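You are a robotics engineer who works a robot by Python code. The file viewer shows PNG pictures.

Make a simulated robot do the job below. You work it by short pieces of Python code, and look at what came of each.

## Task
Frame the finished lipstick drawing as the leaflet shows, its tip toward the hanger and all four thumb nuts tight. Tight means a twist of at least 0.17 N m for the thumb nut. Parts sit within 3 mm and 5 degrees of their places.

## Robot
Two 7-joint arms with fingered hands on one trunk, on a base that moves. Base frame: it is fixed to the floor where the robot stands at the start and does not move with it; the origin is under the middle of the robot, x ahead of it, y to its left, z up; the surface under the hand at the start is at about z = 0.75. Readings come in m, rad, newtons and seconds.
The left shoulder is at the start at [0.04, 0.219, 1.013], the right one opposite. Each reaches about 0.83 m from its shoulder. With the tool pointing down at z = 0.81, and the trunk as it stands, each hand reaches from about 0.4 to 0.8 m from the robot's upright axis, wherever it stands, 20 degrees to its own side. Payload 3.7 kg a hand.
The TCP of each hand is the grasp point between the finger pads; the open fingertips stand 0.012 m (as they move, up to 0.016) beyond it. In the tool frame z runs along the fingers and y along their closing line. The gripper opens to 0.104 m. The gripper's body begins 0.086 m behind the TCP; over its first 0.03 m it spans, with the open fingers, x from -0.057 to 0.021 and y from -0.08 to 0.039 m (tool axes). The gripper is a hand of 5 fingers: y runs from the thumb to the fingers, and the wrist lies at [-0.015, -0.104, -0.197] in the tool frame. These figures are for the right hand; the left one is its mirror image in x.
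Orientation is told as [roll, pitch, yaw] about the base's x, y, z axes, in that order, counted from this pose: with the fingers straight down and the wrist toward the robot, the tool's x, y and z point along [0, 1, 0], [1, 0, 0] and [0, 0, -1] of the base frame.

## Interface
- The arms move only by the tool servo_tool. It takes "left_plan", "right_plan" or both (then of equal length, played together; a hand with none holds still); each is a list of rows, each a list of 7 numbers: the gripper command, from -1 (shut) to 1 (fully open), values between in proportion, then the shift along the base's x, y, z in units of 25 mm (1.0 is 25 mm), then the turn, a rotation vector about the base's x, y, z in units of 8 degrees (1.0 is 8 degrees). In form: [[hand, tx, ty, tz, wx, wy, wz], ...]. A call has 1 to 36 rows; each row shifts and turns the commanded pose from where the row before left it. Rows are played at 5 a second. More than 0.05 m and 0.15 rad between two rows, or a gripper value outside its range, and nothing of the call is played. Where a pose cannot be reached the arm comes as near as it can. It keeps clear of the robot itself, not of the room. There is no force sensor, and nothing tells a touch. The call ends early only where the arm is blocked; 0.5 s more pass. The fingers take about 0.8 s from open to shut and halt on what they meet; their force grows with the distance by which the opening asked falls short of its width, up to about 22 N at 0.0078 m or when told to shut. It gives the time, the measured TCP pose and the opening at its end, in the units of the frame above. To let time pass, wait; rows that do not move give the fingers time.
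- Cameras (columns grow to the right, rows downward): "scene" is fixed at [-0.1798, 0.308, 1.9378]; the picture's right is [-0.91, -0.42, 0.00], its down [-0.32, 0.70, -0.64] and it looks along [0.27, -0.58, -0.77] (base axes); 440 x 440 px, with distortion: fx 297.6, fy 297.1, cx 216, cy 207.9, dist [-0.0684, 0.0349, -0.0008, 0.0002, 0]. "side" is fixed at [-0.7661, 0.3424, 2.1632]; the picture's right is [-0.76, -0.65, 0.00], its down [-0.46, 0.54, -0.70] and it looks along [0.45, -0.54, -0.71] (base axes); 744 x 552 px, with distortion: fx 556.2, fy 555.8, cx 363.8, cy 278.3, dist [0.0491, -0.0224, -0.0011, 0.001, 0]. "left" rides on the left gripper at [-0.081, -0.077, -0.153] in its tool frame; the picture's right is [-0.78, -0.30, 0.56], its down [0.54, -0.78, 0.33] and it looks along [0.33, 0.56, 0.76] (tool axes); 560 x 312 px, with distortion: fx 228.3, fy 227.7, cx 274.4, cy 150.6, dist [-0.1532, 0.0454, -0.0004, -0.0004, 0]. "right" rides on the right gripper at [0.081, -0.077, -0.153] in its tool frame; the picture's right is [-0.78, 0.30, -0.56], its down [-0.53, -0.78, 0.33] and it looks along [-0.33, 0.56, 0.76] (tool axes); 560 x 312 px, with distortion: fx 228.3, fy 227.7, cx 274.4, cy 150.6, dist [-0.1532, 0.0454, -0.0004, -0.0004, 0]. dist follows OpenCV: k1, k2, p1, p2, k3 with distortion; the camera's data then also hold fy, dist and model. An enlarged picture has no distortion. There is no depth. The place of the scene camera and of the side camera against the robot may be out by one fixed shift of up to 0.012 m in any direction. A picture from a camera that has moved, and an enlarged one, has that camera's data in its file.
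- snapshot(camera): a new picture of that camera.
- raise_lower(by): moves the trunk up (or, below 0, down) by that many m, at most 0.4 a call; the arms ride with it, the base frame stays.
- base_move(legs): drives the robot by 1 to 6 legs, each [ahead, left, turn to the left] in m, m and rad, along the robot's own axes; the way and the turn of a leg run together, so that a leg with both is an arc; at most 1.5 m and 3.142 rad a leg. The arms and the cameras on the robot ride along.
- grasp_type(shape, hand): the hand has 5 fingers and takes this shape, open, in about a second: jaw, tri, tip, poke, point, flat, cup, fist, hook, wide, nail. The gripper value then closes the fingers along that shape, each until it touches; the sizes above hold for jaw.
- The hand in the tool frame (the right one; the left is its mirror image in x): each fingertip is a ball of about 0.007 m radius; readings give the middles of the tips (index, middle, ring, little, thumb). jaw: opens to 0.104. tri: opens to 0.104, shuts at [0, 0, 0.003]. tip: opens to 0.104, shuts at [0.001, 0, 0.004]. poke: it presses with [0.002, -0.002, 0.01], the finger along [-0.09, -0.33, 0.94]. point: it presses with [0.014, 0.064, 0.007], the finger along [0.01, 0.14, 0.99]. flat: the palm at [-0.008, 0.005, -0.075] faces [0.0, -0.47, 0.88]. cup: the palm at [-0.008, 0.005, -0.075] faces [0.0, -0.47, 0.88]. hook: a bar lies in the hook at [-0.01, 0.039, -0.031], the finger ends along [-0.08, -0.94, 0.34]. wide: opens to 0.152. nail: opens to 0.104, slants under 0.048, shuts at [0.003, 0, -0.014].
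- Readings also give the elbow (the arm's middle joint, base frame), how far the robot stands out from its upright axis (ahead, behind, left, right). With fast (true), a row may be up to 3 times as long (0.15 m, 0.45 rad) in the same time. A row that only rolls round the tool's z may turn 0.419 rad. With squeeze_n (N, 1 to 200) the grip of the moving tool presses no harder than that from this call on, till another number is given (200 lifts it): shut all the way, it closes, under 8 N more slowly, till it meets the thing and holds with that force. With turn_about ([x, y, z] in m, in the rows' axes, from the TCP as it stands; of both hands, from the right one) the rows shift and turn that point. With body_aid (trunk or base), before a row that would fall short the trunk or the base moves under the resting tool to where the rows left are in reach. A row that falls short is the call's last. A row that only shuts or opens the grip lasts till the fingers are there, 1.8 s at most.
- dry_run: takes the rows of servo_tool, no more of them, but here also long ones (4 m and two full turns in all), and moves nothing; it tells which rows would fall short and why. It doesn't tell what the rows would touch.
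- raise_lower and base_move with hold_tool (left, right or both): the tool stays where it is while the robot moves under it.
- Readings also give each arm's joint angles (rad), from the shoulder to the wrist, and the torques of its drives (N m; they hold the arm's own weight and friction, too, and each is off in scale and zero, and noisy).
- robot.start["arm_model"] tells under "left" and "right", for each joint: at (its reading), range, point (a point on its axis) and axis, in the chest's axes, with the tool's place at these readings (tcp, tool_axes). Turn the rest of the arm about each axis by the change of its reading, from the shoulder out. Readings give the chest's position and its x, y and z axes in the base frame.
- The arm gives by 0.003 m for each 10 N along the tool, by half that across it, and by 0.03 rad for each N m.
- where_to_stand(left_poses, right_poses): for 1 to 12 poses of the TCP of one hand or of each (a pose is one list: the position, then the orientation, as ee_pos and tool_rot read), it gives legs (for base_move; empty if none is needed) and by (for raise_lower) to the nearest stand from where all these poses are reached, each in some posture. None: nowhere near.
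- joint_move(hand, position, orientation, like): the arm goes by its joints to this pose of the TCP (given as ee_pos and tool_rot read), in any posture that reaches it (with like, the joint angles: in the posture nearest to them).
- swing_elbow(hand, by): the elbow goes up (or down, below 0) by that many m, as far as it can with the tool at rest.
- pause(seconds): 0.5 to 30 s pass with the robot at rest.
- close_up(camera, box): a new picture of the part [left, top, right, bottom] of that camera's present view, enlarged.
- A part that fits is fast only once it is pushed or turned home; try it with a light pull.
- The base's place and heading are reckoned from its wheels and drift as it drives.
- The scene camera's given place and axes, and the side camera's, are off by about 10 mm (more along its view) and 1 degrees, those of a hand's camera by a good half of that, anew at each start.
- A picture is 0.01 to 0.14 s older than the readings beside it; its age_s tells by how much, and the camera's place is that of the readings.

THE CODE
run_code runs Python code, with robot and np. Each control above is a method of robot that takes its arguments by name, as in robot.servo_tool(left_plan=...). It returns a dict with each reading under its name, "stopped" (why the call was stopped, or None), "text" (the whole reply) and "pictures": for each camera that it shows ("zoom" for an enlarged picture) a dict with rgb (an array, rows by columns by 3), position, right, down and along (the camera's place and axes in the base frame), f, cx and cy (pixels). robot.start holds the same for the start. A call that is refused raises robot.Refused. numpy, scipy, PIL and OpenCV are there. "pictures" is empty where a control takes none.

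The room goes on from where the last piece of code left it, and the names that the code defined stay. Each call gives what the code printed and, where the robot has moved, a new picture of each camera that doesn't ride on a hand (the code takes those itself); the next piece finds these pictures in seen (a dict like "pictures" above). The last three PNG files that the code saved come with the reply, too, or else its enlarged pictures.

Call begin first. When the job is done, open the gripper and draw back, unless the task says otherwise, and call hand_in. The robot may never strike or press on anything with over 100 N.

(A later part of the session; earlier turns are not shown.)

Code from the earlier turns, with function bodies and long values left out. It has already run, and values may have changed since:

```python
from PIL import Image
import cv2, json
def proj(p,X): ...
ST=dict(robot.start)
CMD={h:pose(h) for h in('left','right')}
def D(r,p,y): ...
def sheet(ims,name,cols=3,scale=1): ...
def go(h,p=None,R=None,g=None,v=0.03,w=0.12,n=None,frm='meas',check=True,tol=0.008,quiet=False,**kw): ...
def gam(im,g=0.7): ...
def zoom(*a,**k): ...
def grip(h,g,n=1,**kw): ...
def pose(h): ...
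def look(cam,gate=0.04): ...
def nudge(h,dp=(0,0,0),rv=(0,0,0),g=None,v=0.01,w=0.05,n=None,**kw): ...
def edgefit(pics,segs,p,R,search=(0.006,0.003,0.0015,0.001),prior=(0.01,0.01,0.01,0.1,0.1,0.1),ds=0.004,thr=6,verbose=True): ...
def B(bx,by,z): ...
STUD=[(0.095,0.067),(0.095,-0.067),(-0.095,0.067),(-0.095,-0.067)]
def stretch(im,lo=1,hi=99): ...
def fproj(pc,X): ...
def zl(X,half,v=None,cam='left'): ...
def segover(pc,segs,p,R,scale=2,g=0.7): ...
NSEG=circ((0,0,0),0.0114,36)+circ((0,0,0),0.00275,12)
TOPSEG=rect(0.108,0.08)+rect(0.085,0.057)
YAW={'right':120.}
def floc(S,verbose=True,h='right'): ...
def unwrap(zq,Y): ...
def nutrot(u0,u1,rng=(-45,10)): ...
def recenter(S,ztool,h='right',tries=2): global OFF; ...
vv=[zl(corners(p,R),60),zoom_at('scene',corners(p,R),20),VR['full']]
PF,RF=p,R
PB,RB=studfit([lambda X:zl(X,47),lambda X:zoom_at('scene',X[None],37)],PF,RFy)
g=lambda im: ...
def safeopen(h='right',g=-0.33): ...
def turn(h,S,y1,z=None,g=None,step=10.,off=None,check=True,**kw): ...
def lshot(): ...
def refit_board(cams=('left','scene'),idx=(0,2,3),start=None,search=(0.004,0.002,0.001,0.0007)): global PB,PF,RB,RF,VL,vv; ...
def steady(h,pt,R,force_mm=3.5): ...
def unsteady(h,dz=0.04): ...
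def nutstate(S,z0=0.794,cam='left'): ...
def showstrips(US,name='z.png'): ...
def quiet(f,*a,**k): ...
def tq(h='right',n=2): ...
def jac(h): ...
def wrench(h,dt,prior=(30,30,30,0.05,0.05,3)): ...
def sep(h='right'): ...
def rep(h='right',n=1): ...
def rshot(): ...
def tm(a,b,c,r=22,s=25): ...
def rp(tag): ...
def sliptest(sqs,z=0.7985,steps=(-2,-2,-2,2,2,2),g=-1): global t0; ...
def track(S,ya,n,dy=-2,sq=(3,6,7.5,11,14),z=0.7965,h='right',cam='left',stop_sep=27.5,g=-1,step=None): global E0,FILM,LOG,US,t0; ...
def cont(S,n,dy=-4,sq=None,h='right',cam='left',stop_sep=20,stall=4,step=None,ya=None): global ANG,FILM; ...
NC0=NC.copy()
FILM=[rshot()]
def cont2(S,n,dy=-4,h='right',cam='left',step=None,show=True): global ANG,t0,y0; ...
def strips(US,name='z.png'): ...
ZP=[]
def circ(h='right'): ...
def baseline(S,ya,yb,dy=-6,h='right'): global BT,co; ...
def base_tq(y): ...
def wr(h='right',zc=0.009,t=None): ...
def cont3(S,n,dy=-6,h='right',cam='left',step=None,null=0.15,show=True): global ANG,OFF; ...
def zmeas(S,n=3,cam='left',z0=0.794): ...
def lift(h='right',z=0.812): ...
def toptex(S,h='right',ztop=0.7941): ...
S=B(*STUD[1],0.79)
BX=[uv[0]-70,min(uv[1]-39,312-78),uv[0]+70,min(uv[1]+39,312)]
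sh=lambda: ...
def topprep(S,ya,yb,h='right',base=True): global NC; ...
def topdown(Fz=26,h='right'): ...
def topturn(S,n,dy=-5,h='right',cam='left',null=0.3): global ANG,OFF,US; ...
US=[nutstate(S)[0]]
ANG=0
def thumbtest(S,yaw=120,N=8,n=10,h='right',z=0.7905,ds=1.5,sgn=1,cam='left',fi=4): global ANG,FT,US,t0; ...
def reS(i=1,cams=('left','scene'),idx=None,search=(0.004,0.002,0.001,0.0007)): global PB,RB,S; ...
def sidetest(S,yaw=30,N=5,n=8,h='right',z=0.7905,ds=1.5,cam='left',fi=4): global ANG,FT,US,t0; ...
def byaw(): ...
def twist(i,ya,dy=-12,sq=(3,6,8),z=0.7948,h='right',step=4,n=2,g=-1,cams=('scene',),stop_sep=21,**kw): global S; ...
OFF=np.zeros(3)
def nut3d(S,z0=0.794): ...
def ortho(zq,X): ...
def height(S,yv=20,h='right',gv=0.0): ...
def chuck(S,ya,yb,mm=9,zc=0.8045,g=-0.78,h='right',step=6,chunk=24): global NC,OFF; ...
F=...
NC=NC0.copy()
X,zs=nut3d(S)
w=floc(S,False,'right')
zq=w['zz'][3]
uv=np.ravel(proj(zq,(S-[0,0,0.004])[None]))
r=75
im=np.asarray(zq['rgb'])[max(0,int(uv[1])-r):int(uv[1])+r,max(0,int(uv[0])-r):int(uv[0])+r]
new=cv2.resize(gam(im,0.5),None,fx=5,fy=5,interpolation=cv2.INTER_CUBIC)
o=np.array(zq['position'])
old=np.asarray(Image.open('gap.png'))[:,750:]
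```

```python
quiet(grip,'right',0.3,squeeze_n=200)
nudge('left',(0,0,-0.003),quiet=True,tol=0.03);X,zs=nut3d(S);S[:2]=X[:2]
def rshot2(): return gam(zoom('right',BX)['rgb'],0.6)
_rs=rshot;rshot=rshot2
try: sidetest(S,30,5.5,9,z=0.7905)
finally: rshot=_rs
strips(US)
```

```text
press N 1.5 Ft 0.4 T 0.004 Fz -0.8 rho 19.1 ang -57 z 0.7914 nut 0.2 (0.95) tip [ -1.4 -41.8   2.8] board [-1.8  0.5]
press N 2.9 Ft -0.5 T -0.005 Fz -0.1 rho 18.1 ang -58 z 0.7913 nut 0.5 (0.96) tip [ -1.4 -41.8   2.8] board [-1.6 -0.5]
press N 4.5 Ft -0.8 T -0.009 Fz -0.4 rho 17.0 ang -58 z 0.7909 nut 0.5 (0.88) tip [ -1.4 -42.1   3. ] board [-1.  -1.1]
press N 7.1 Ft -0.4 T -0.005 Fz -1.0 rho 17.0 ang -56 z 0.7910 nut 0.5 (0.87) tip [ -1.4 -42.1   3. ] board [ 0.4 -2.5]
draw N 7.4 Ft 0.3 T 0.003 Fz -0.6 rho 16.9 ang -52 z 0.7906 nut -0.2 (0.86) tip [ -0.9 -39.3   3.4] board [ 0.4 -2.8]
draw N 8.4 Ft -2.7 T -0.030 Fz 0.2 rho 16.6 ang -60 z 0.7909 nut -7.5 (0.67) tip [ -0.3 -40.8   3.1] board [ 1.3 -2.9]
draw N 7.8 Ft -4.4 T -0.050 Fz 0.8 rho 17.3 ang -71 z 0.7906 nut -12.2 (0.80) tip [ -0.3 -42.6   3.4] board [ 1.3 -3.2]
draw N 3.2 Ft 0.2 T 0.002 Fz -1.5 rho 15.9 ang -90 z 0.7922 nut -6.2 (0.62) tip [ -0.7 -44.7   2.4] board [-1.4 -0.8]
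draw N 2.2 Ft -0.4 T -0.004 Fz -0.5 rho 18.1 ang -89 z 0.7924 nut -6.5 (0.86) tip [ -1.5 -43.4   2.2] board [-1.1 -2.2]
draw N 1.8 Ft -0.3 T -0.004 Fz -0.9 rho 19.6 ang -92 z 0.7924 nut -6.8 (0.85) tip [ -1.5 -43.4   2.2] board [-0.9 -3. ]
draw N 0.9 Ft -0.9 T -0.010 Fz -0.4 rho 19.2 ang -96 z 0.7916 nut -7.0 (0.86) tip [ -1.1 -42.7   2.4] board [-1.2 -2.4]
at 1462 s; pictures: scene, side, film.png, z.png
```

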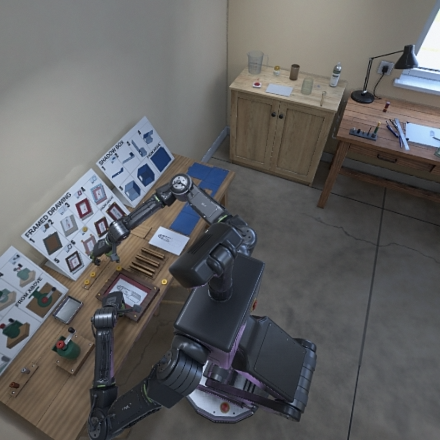

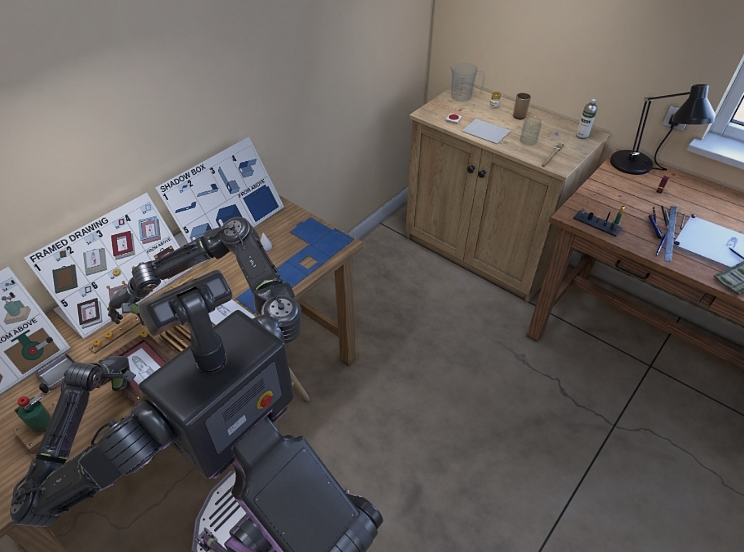

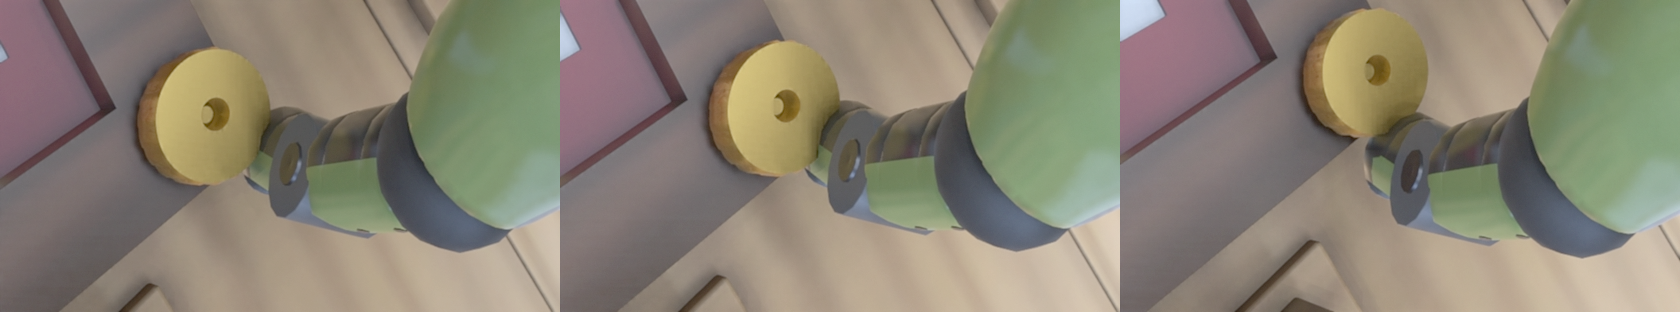

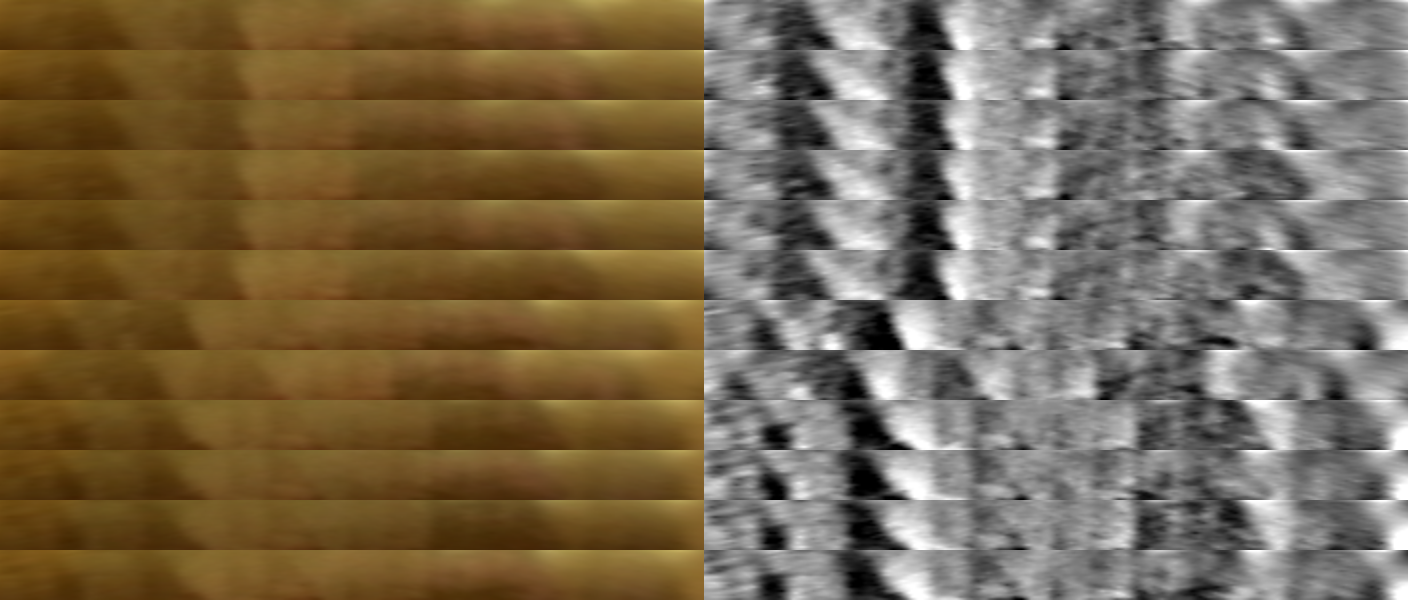

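```python
reS(1,idx=(2,3));quiet(grip,'right',-0.33,squeeze_n=4);NC=np.array([-0.0002,0.0005,0.])
go('right',np.r_[S[:2],0.82],D(0,0,30),frm='cmd',quiet=True);YAW['right']=30;OFF=np.zeros(3)
X,zs=nut3d(S);S[:2]=X[:2];print((X[2]-PF[2])*1000)
go('right',np.r_[S[:2],0.799],D(0,0,30),frm='cmd',quiet=True,v=0.008);recenter(S,0.795,'right',3);t0=tq('right',2)
for s in (3,5): quiet(grip,'right',-1,n=2,squeeze_n=s)
p0=pose('right')[0];F=[lshot()]
for i in range(3):
    nudge('right',(0,0,0.0015),quiet=True,tol=0.02);w,sd=wrench('right',tq('right',1)-t0);F.append(lshot());print('F',w[:3].round(1),((pose('right')[0]-p0)*1000).round(1),'sep %.1f'%sep())
sheet(F,'film.png',cols=2)
```

```text
board [0.3786 0.0204] yaw -3.32 frame [0.3781 0.0217] -3.22 S [ 0.4696 -0.052   0.79  ]
13.843601797100868
  recenter last err [-0.2 -0.3 -0.5] off [-1.9  0.5  0.9]
F [  0.2   4.  -16.1] [-0.3  4.3  1.4] sep 4.5
F [ -0.2   3.4 -12.8] [-0.3  4.3  1.4] sep 4.5
F [ -1.6   2.4 -10.2] [-0.4  4.3  1.4] sep 4.5
at 1500 s; pictures: scene, side, film.png
```

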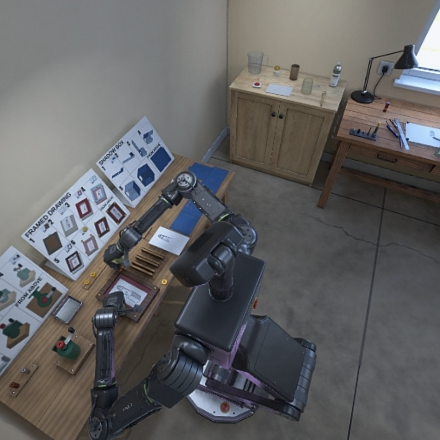

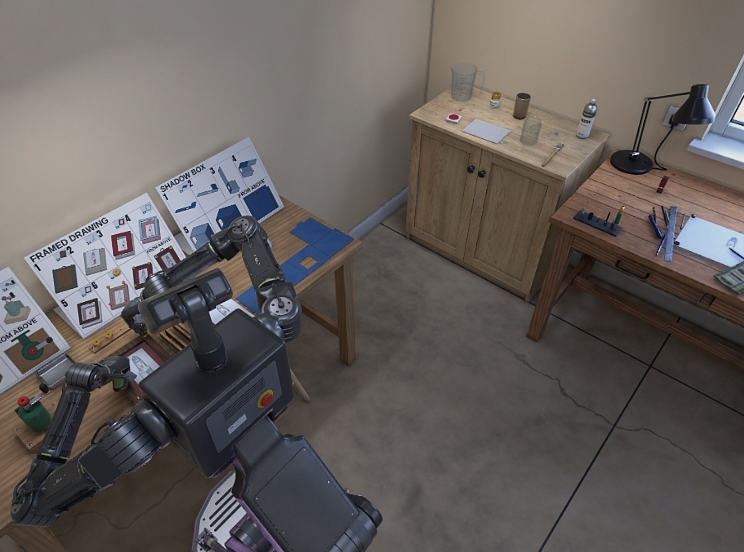

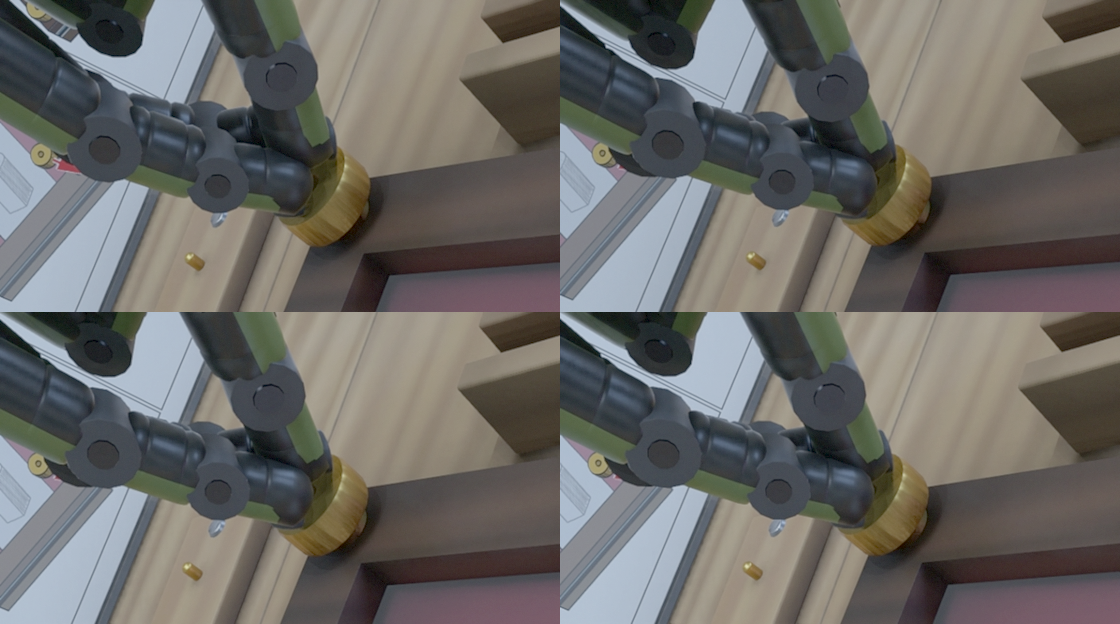

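```python
nudge('right',(0,0,0.012),v=0.005,quiet=True,tol=0.03);quiet(grip,'right',-0.33,squeeze_n=3)
reS(1,idx=(2,3));X,zs=nut3d(S);S[:2]=X[:2];print((X[2]-PF[2])*1000)
go('right',np.r_[S[:2],0.799],D(0,0,30),frm='cmd',quiet=True,v=0.008);recenter(S,0.7948,'right',3);t0=tq('right',2)
F=[lshot()];p0=pose('right')[0]
quiet(grip,'right',-0.52,squeeze_n=3);print('sep %.1f'%sep());quiet(grip,'right',-1,n=2,squeeze_n=3);print('sep %.1f'%sep(),(pose('right')[0]-p0)*1000);F.append(lshot())
if sep()>27:
    for i in range(3):
        nudge('right',(0,0,0.0015),quiet=True,tol=0.02);w,sd=wrench('right',tq('right',1)-t0);F.append(lshot());print('F',w[:3].round(1),((pose('right')[0]-p0)*1000).round(1),'sep %.1f'%sep())
sheet(F,'film.png',cols=3)
```

```text
board [0.3779 0.0206] yaw -2.98 frame [0.3773 0.0222] -3.11 S [ 0.4693 -0.0512  0.79  ]
13.691194559623089
  recenter last err [-0.2 -0.5  0.4] off [-2.4  0.6  1.8]
sep 37.3
sep 32.1 [0.5989 0.3021 0.1   ]
F [-1.9 -1.1  1.2] [ 1.2 -0.7 -0.2] sep 32.1
F [-1.9 -1.   2.7] [ 1.1 -1.8  1.5] sep 32.8
F [-2.3 -1.1  2.3] [ 1.1 -1.5  3.1] sep 33.5
at 1512 s; pictures: scene, side, film.png
```

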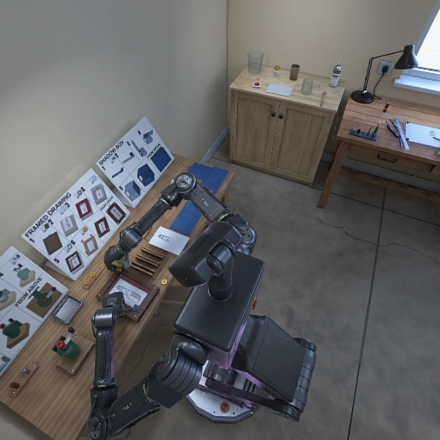

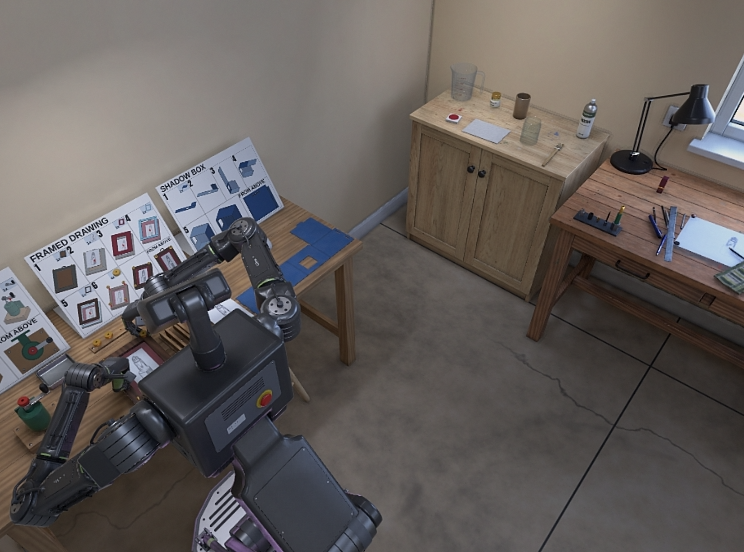

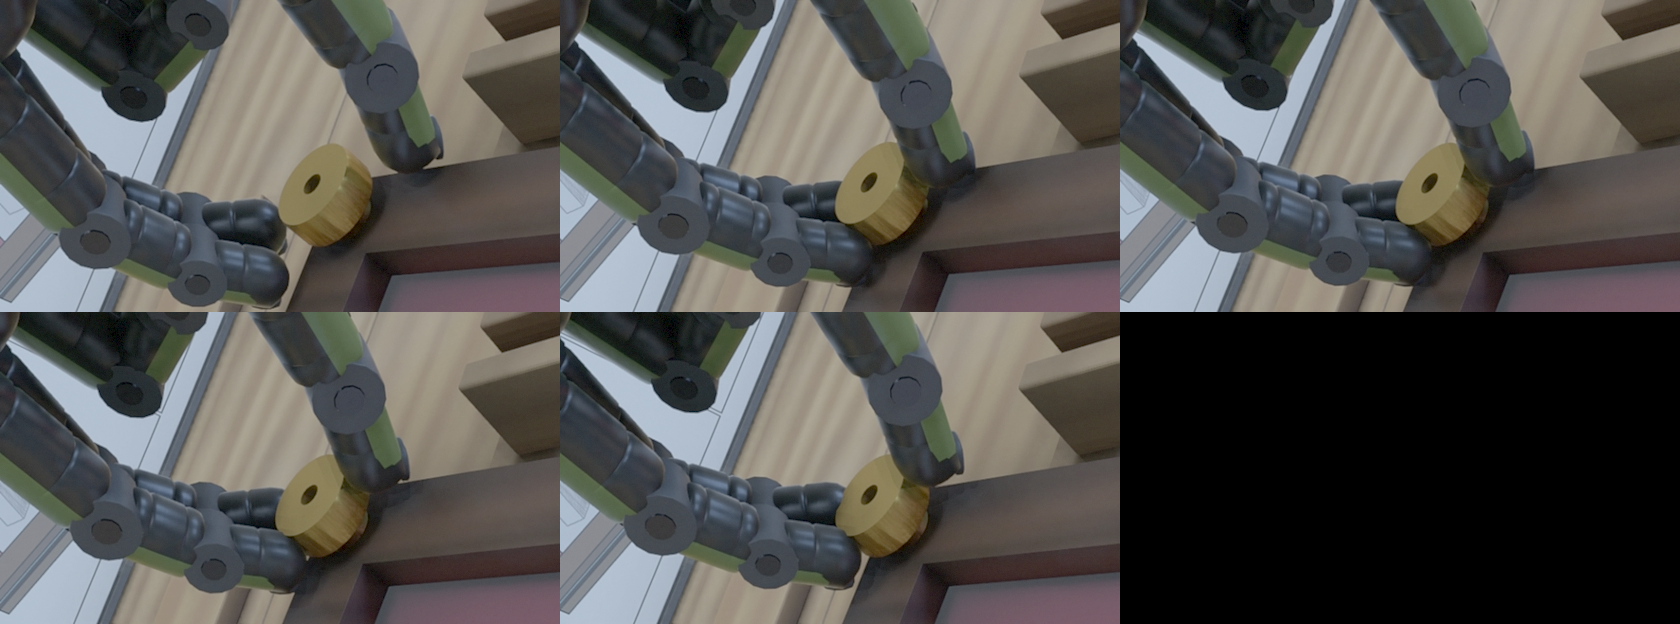

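```python
quiet(grip,'right',-0.4)
def wind(S,ya,n,dy=-5,sq=(3,8),z=0.7943,h='right',cams=('left','right'),g=-1,step=None,stop_sep=19.5,pre=-0.52):
    global US,UR,FILM,ANG
    quiet(turn,h,S,ya,step=8);quiet(recenter,S,z,h,3);z0=pose(h)[0][2]
    U={c:[nutstate(S,cam=c)[0]] for c in cams};tot={c:0 for c in cams};FILM=[]
    if pre: quiet(grip,h,pre,squeeze_n=sq[0])
    for s in sq: quiet(grip,h,g,n=2,squeeze_n=s)
    for i in range(n+1):
        if i: quiet(turn,h,S,YAW[h]+dy,step=step or abs(dy),check=False)
        ez=(pose(h)[0][2]-z0)*1000;s=''
        for c in cams:
            u,Xq=nutstate(S,cam=c);d=nutrot(U[c][-1],u,((dy if i else 0)/2-8,(dy if i else 0)/2+8));U[c].append(u);tot[c]+=d[0];s+=' | %s %.1f (%.2f) sum %.1f'%(c[0],d[0],d[1],tot[c])
        FILM.append(rshot());print(YAW[h],'sep %.1f ez %.1f t7 %.2f'%(sep(h),ez,ST[h+'_joint torques'][6]),s)
        if ez>3 or sep(h)<stop_sep: break
    quiet(safeopen,h);s=''
    for c in cams:
        u,Xq=nutstate(S,cam=c);d=nutrot(U[c][-1],u,(-9,9));U[c].append(u);s+=' | %s %.1f (%.2f)'%(c[0],d[0],d[1])
    print('opened',s);strips(U[cams[0]]);strips(U[cams[-1]],'z2.png');sheet([FILM[i] for i in np.unique(np.linspace(0,len(FILM)-1,3).astype(int))],'film.png');return U
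U=wind(S,68,11)
```

```text
68 sep 29.8 ez 0.0 t7 -0.18  | l -0.2 (0.90) sum -0.2 | r 0.8 (0.61) sum 0.8
63 sep 30.8 ez 0.8 t7 -0.23  | l -0.5 (0.85) sum -0.8 | r -1.2 (0.66) sum -0.5
58 sep 30.8 ez 0.4 t7 -0.25  | l -4.0 (0.71) sum -4.8 | r -4.5 (0.81) sum -5.0
53 sep 32.0 ez -0.3 t7 -0.24  | l -5.8 (0.90) sum -10.5 | r -5.2 (0.95) sum -10.2
48 sep 29.2 ez -0.1 t7 -0.17  | l -5.2 (0.82) sum -15.8 | r -5.2 (0.85) sum -15.5
43 sep 30.7 ez 0.1 t7 -0.29  | l -3.2 (0.86) sum -19.0 | r -10.5 (0.00) sum -26.0
38 sep 30.0 ez 0.1 t7 -0.14  | l -4.2 (0.87) sum -23.2 | r -4.0 (0.83) sum -30.0
33 sep 30.0 ez 0.0 t7 -0.27  | l -4.8 (0.84) sum -28.0 | r -4.8 (0.93) sum -34.8
28 sep 30.5 ez 0.0 t7 -0.24  | l -5.0 (0.79) sum -33.0 | r -5.0 (0.94) sum -39.8
23 sep 30.0 ez 0.1 t7 -0.12  | l -6.5 (0.82) sum -39.5 | r -6.2 (0.93) sum -46.0
18 sep 31.1 ez 0.4 t7 -0.18  | l -4.8 (0.87) sum -44.2 | r -1.0 (0.74) sum -47.0
13 sep 19.2 ez 8.6 t7 -0.41  | l 4.8 (0.45) sum -39.5 | r 2.5 (0.40) sum -44.5
opened  | l 7.0 (0.66) | r 6.5 (0.75)
at 1544 s; pictures: scene, side, z.png, z2.png, film.png
```

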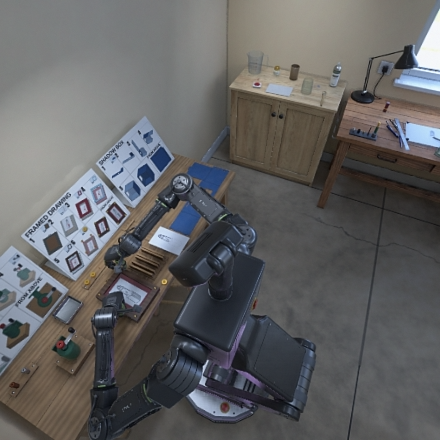

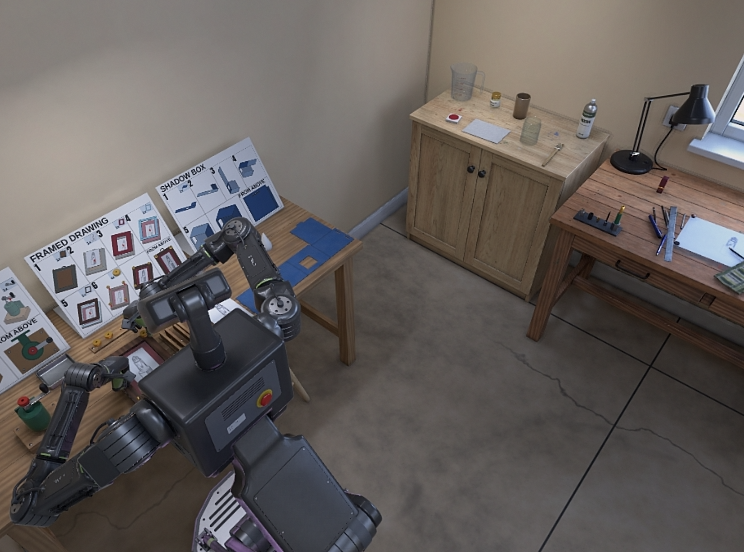

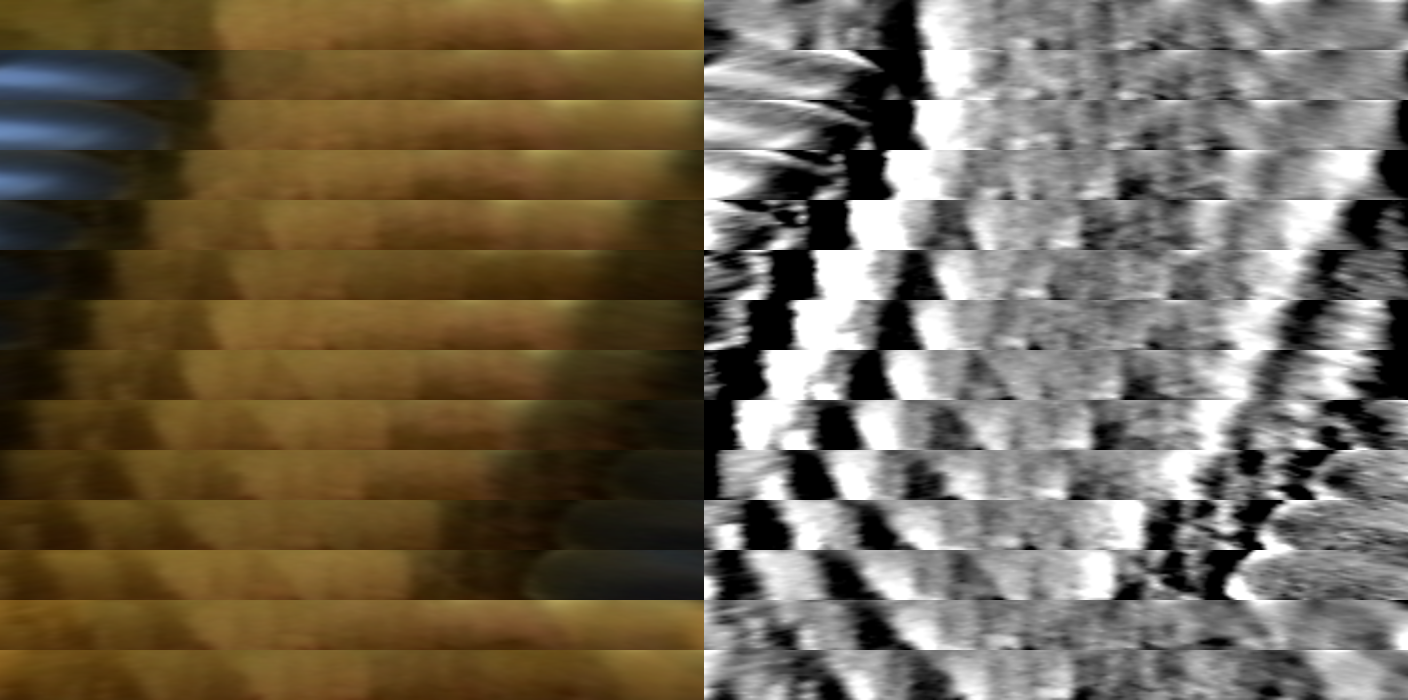

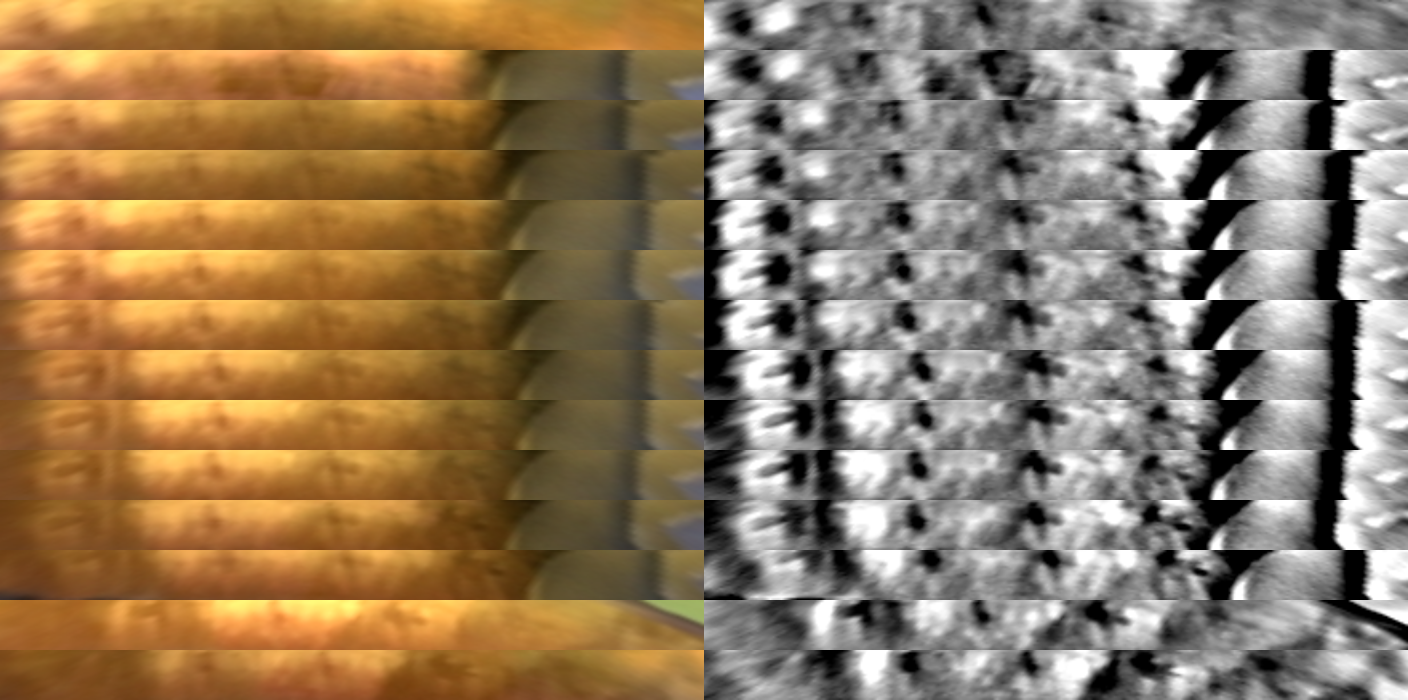

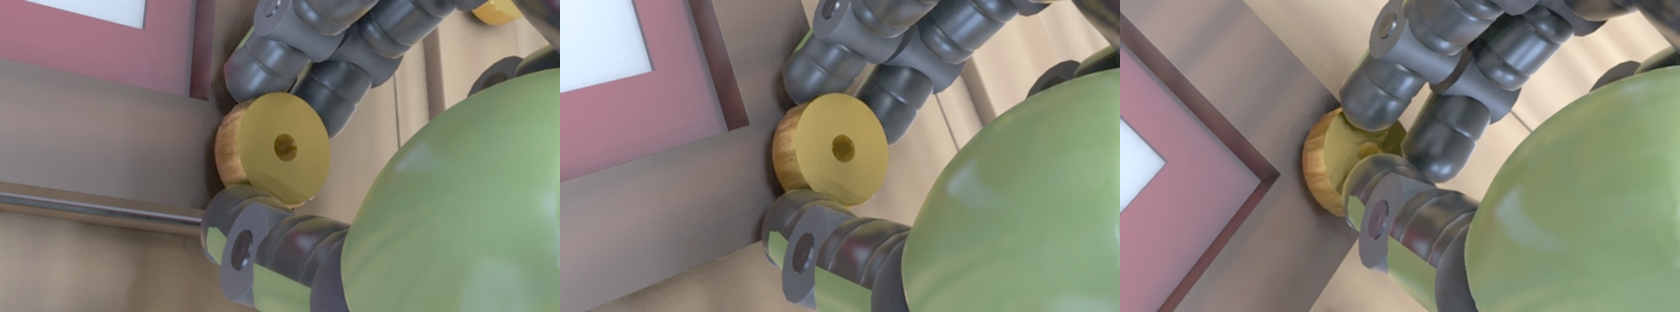

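```python
def rstrip(S,h='right',ztop=0.7938):
    zq=floc(np.r_[S[:2],ztop-0.006],False,h)['zz'][3]
    return unwrap(zq,np.r_[S[:2],ztop])
def chuck(S,ya,yb,Fz=17,g=-0.74,h='right',dy=-6,zc=0.8035):
    global OFF,NC,UR
    NC=np.array([-0.0002,0.0014,0.]);quiet(turn,h,S,ya,z=0.813-OFF[2],step=8);quiet(grip,h,g,squeeze_n=200);quiet(recenter,S,0.808,h,3);z0=pose(h)[0][2]-0.808;t0=tq(h,1)
    nudge(h,(0,0,zc-0.808-Fz/1700),v=0.003,quiet=True,tol=0.03);w=wrench(h,tq(h,0)-t0)[0];print('  F',w[:3].round(1),'z %.4f'%(pose(h)[0][2]-z0),circ(h));F=[rshot()];UR=[rstrip(S,h)];tot=0;s=''
    while YAW[h]>yb:
        quiet(turn,h,S,max(yb,YAW[h]+dy),step=abs(dy),check=False);z=pose(h)[0][2]-z0;F.append(rshot());UR.append(rstrip(S,h));d=nutrot(UR[-2],UR[-1],(dy-5,5));tot+=d[0]
        s+=' %d:%.1f(%.1f,%.1f)'%(YAW[h],d[0],(z-0.8)*1000,circ(h)[1])
        if z<0.7985: break
    print(s,'total',tot);lift(h);strips(UR);return F
reS(1,idx=(2,3));X=height(S);S[:2]=X[:2]
F=chuck(S,120,0);sheet([F[0],F[len(F)//2],F[-1]],'film.png');height(S)
```

```text
board [0.3777 0.0203] yaw -3.23 frame [0.3773 0.0221] -3.10 S [ 0.4688 -0.052   0.79  ]
top above frame 12.87 xy [1.39 0.84]
  F [  0.9  -1.3 -14.2] z 0.8008 (array([-0.8,  0.7]), np.float64(17.2))
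 114:-5.0(-4.7,17.0) total -5.0
top above frame 14.49 xy [-0.79  1.95]
at 1605 s; pictures: scene, side, z.png, film.png
```

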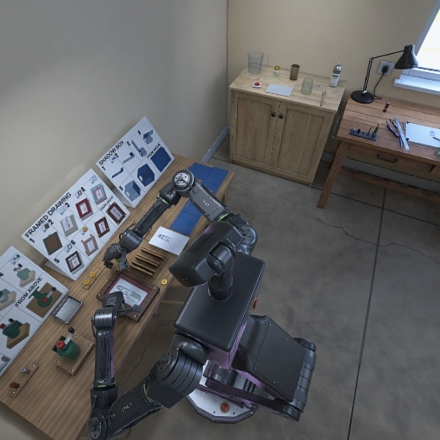

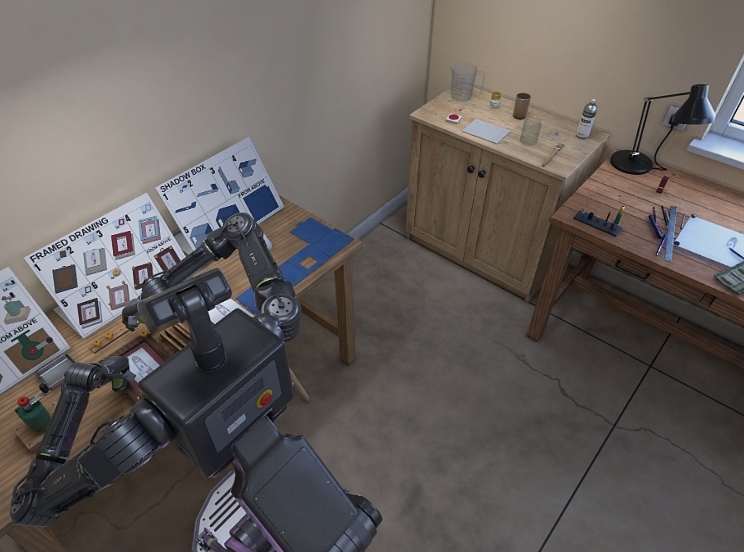

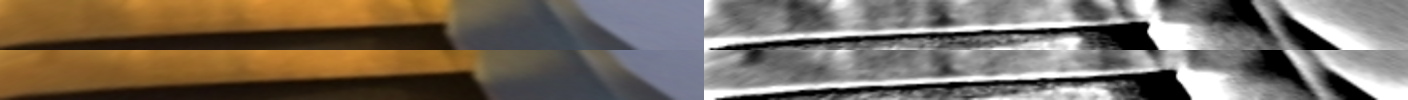

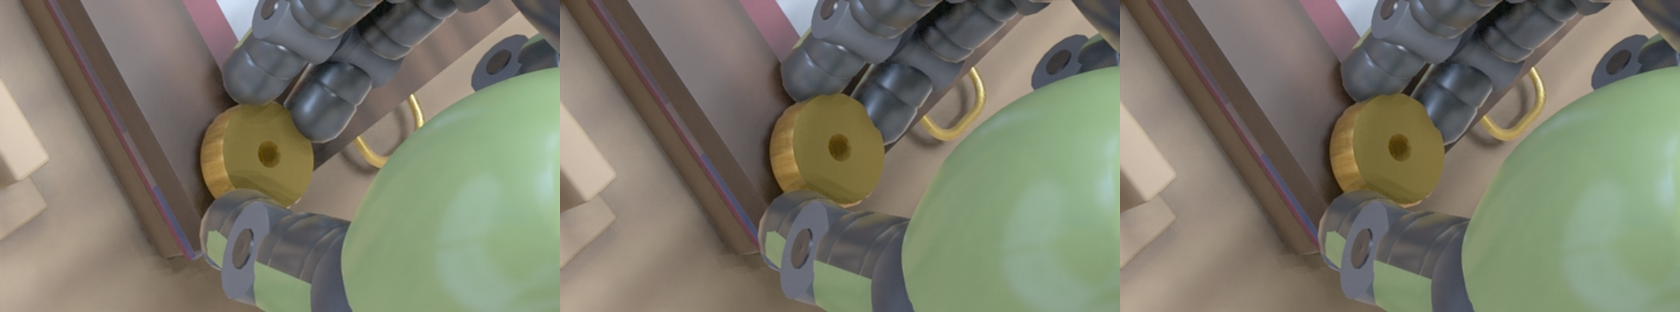

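```python
unsteady('left',0.03);NC=NC0.copy();nudge('right',(0,0,0.025),quiet=True)
refit_board(cams=('left','scene'),idx=(2,3));S=B(*STUD[1],0.79)
VL=look('left');out=[gam(zl(B(*STUD[i],0.778),47)['rgb'],0.55) for i in (1,2,3)]+[gam(zl(B(-0.108,0,0.768),80)['rgb'],0.5)]
sheet(out,'n.png',cols=2,scale=1.3)
for k in range(2): X,zs=nut3d(S);print('top above frame %.2f'%((X[2]-PF[2])*1000),((X-S)*1000).round(2))
```

```text
pnp inl 148 / 180 corr [-2.4 -1.7 -0.7  0.6 -1.1  2.3] sd [0.24 0.5  0.62 0.56 1.11 0.98]
 tool by vision [0.3441 0.0882 0.8122] [  0.15   0.09 -50.06]  read [0.3459 0.09   0.8125]
fit [0.3775 0.0223 0.7804] rpy [ 0.01  0.04 -3.28] inl 300 / 638 sd [0.08 0.05 0.14 0.82 0.62 0.56]
2 [[12.2, -1.0, -2.0], [46.8, 0.6, -1.8]]
3 [[38.7, 0.0, -2.0], [43.3, 0.2, -2.0]]
board [0.3778 0.0201] -3.49 res [[0.01, 0.11], [-0.01, -0.11]]
pnp inl 152 / 185 corr [-2.6 -2.  -0.5  1.1 -0.8  3. ] sd [0.24 0.49 0.61 0.55 1.11 0.96]
 tool by vision [0.3438 0.0881 0.8124] [  0.15   0.12 -50.03]  read [0.3459 0.09   0.8125]
top above frame 12.92 [1.36 1.51 3.31]
top above frame 12.92 [1.36 1.5  3.32]
at 1611 s; pictures: scene, side, n.png
```

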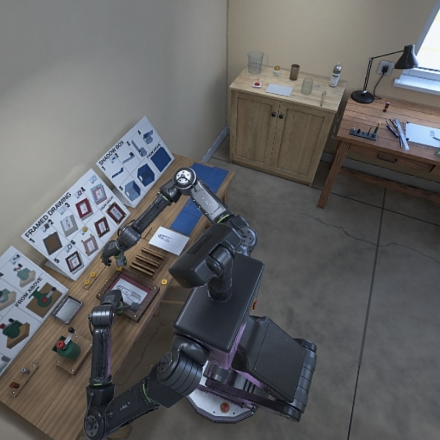

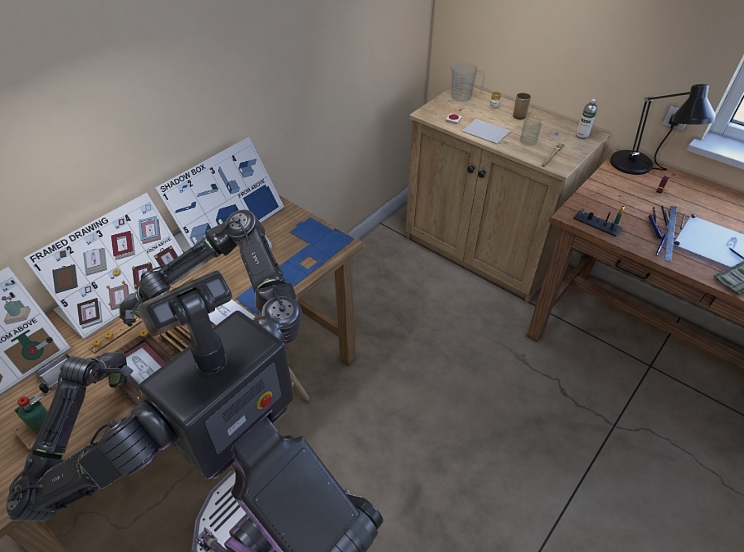

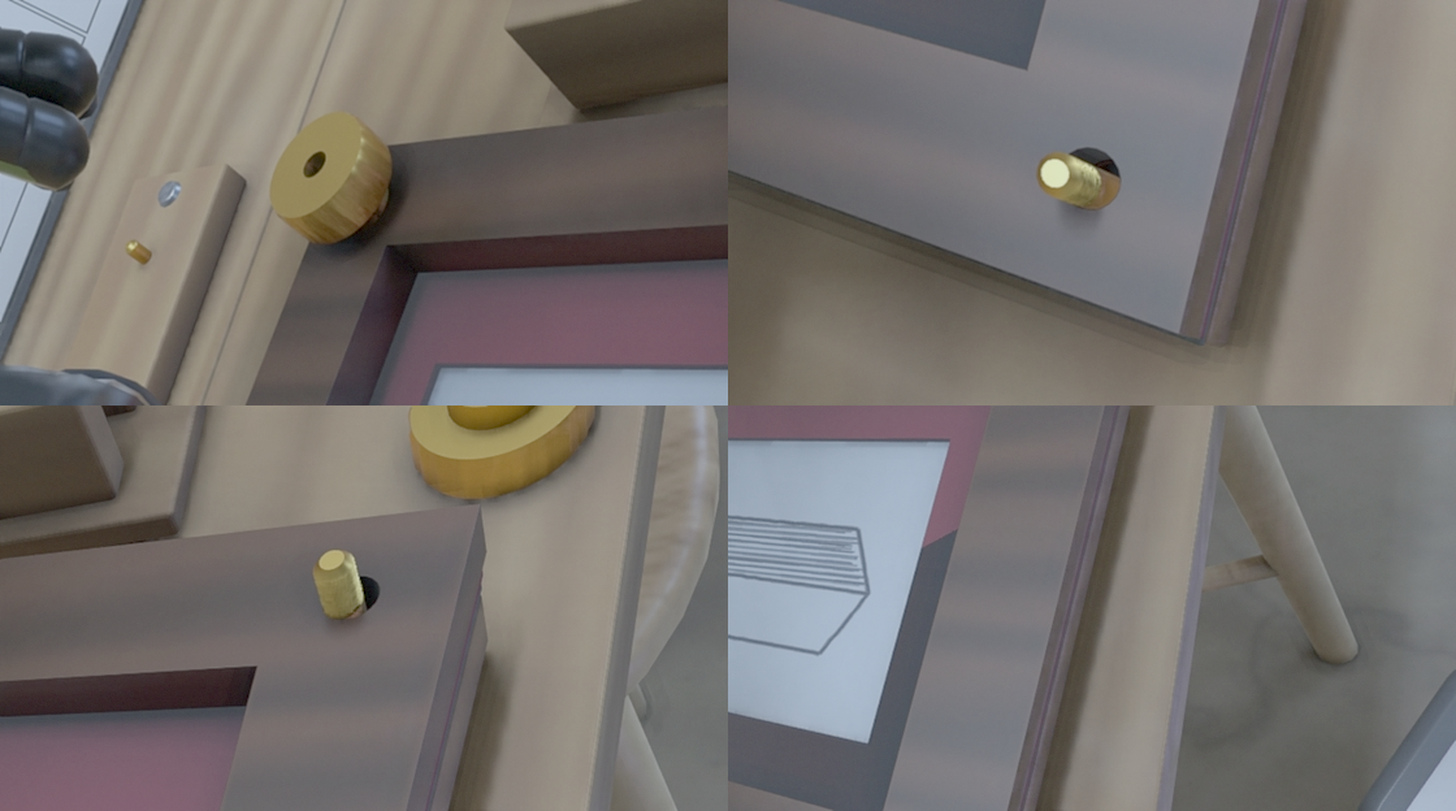

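```python
refit_board(cams=('left','scene'),idx=(2,3),start=(np.r_[PB[0]-0.0006,PB[1],0.7803],RB),search=(0.0015,0.001,0.0007));S=B(*STUD[1],0.79)
sheet([segover(vv[0],TOPSEG,PF,RF,2),segover(vv[1],TOPSEG,PF,RF,2)],'b.png',cols=2)
X,zs=nut3d(S);print('top above frame %.2f'%((X[2]-PF[2])*1000),((X-S)*1000).round(2))
```

```text
pnp inl 137 / 175 corr [-2.7 -1.9 -0.4  1.2 -0.6  2.9] sd [0.25 0.5  0.65 0.58 1.16 0.99]
 tool by vision [0.3437 0.0882 0.8125] [  0.15   0.13 -50.03]  read [0.3459 0.09   0.8125]
fit [0.377  0.0202 0.7806] rpy [ 0.01  0.01 -3.3 ] inl 425 / 731 sd [0.08 0.05 0.15 0.78 0.6  0.39]
2 [[36.2, -0.2, -1.0], [44.0, 1.8, 0.0]]
3 [[48.5, 0.4, -1.0], [44.8, 0.6, 0.0]]
board [0.3777 0.0195] -3.43 res [[0.0, 0.01], [-0.0, -0.01]]
top above frame 13.61 [0.71 1.58 4.2 ]
at 1611 s; pictures: none, as the robot has not moved
```

```python
steady('left',B(-0.04,0.066,0.78),D(0,0,-50),force_mm=4.5);reS(1,search=(0.0015,0.001,0.0007));X,zs=nut3d(S);S[:2]=X[:2]
def depthpic(S,h='right',yv=12):
    global NC
    NC=NC0.copy();quiet(turn,h,S,yv,z=0.812-OFF[2],step=8);quiet(grip,h,0.3);th=np.array([0,-0.042,0]);Rr=D(0,0,yv)
    p0=CMD[h][0].copy();go(h,np.r_[S[:2],0.815]-Rr@np.array([0.035 if h=='right' else -0.035,-0.042,0])-OFF,Rr,frm='cmd',quiet=True)
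    zq=floc(np.r_[S[:2],0.794],False,h)['zz'][3];Xq,_=edgefit([zq],NSEG,np.r_[S[:2],0.7945],np.eye(3),search=(0.002,0.001,0.0005,0.0004),prior=(0.003,0.003,0.00001,0.0001,0.0001,0.0001),ds=0.001,thr=3,verbose=False)
    o=np.array(zq['position']);d=(Xq-o)[:2];L=np.linalg.norm(d);d/=L;tan=(o[2]-Xq[2])/L
    a,b=np.meshgrid(np.arange(-4,4,0.025),np.arange(-4,4,0.025));G=Xq+np.r_[-d,0]*b[...,None]/1000+np.r_[d[1],-d[0],0]*a[...,None]/1000
    uv=fproj(zq,G).astype(np.float32);im=cv2.remap(np.asarray(zq['rgb']),uv[...,0],uv[...,1],cv2.INTER_CUBIC)
    go(h,p0,Rr,frm='cmd',quiet=True);quiet(grip,h,-0.4);print('tan',round(tan,3));return stretch(im),tan
DP=[depthpic(S)[0]]
def run(S,ya,yb,sq=7,z=0.7945,h='right',chunk=30,step=10):
    quiet(turn,h,S,ya,step=8);quiet(recenter,S,z,h,3);z0=pose(h)[0][2]
    quiet(grip,h,-0.52,squeeze_n=sq);quiet(grip,h,-1,n=2);s='grip %.1f'%sep(h);sg=np.sign(yb-ya)
    while (yb-YAW[h])*sg>0.1:
        if pose(h)[0][2]-z0>0.003 or sep(h)<20: s+=' POP';break
        quiet(turn,h,S,YAW[h]+sg*min(chunk,abs(yb-YAW[h])),step=step,check=False);s+=' | %d: %.1f ez %.1f'%(YAW[h],sep(h),(pose(h)[0][2]-z0)*1000)
    print(s);quiet(safeopen,h,-0.4)
NC=np.array([-0.0002,0.0005,0.])
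for k in range(2):
    run(S,0,120);DP.append(depthpic(S)[0])
sheet(DP,'dp.png',cols=3,scale=1.5)
```

```text
steady tip [0.3421 0.0861 0.7889] shoulder 10.99 -> 7.95 elbow [0.1462, 0.4161, 0.8906]
board [0.3775 0.0196] yaw -3.41 frame [0.3769 0.0203] -3.28 S [ 0.4684 -0.0529  0.79  ]
tan 3.334
grip 19.6 POP
tan 3.148
grip 31.0 | 30: 31.0 ez 0.2 | 60: 30.7 ez 1.6 | 90: 30.3 ez 0.0 | 120: 30.5 ez 0.1
tan 3.148
at 1676 s; pictures: scene, side, dp.png
```

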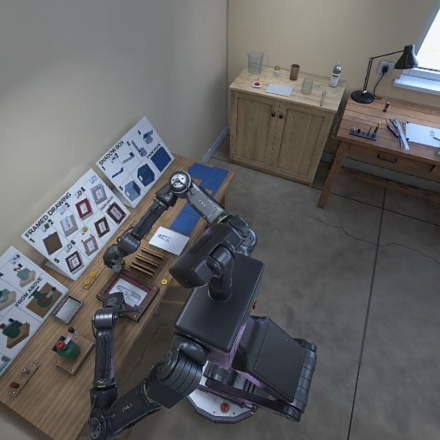

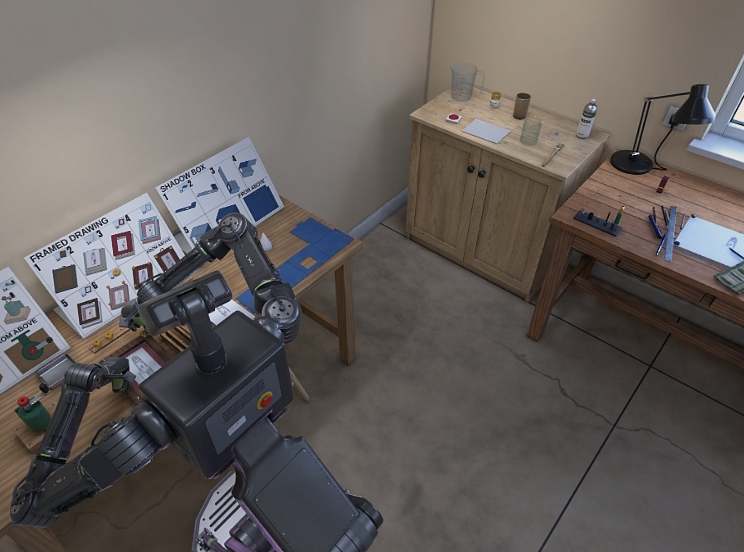

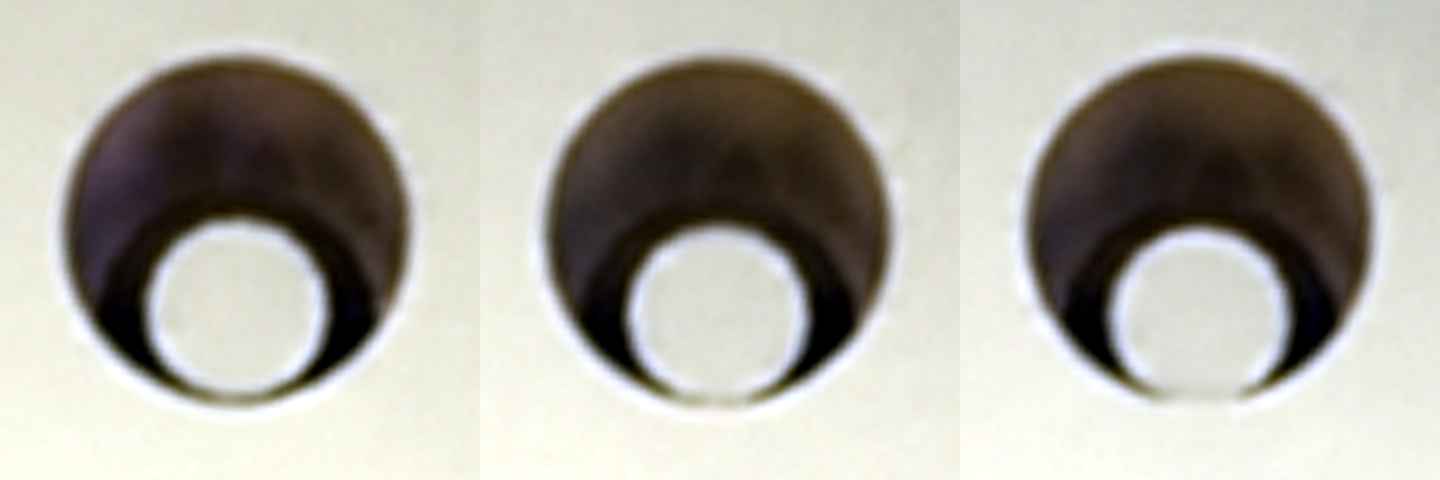

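```python
def wind(S,ya,n,dy=-5,sq=(3,),z=0.7945,h='right',g=-1,step=None,stop_sep=19.5,pre=-0.52,stall=4,opn=True,grab=True):
    global UR,FILM,ZZ,z0w,TOT
    if grab:
        quiet(turn,h,S,ya,step=8);quiet(recenter,S,z,h,3);z0w=pose(h)[0][2];UR=[];FILM=[];ZZ=[];TOT=0
        if pre: quiet(grip,h,pre,squeeze_n=sq[0])
    for s in sq: quiet(grip,h,g,n=2,squeeze_n=s)
    st=0
    for i in range(n+1):
        if i: quiet(turn,h,S,YAW[h]+dy,step=step or abs(dy),check=False)
        ez=(pose(h)[0][2]-z0w)*1000;w=floc(np.r_[S[:2],0.788],False,h);zq=w['zz'][3]
        Xq,_=edgefit([zq],NSEG,np.r_[S[:2],0.794],np.eye(3),search=(0.002,0.001,0.0005,0.0004),prior=(0.002,0.002,0.00001,0.0001,0.0001,0.0001),ds=0.001,thr=3,verbose=False)
        u=unwrap(zq,Xq);e=dy if i else 0;d=nutrot(UR[-1],u,(e/2-7,e/2+7)) if UR else (0,0);UR.append(u);TOT+=d[0];ZZ.append(zq)
        FILM.append(rshot());print('%d sep %.1f ez %.1f t7 %.2f nut %.1f (%.2f) sum %.1f'%(YAW[h],sep(h),ez,ST[h+'_joint torques'][6],d[0],d[1],TOT),((Xq-S)[:2]*1000).round(1))
        st=st+1 if i and abs(d[0])<0.35*abs(dy) else 0
        if ez>3 or sep(h)<stop_sep or st>=stall: break
    if opn or ez>3: quiet(safeopen,h,-0.4)
    strips(UR[-16:],'z2.png');sheet([FILM[i] for i in np.unique(np.linspace(0,len(FILM)-1,3).astype(int))],'film.png')
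reS(1,search=(0.002,0.001,0.0007));X,zs=nut3d(S);S[:2]=X[:2];NC=np.array([-0.0002,0.0005,0.])
wind(S,135,32,sq=(4,),opn=False)
```

```text
board [0.3775 0.0198] yaw -3.33 frame [0.3769 0.0205] -3.21 S [ 0.4685 -0.0526  0.79  ]
135 sep 35.1 ez 0.3 t7 -0.18 nut 0.0 (0.00) sum 0.0 [-0.1  1.1]
130 sep 32.7 ez -0.2 t7 -0.25 nut -2.8 (0.87) sum -2.8 [0.2 1.1]
125 sep 32.7 ez 0.0 t7 -0.17 nut -4.5 (0.94) sum -7.2 [0.2 1. ]
120 sep 28.9 ez -0.5 t7 -0.28 nut -0.8 (0.89) sum -8.0 [0.2 1.4]
115 sep 29.0 ez 0.2 t7 -0.17 nut 1.5 (0.76) sum -6.5 [0.1 1.2]
110 sep 28.5 ez 0.1 t7 -0.26 nut 0.5 (0.70) sum -6.0 [0.2 1.3]
105 sep 29.4 ez 0.2 t7 -0.28 nut -1.5 (0.79) sum -7.5 [0.7 1.3]
at 1690 s; pictures: scene, side, z2.png, film.png
```

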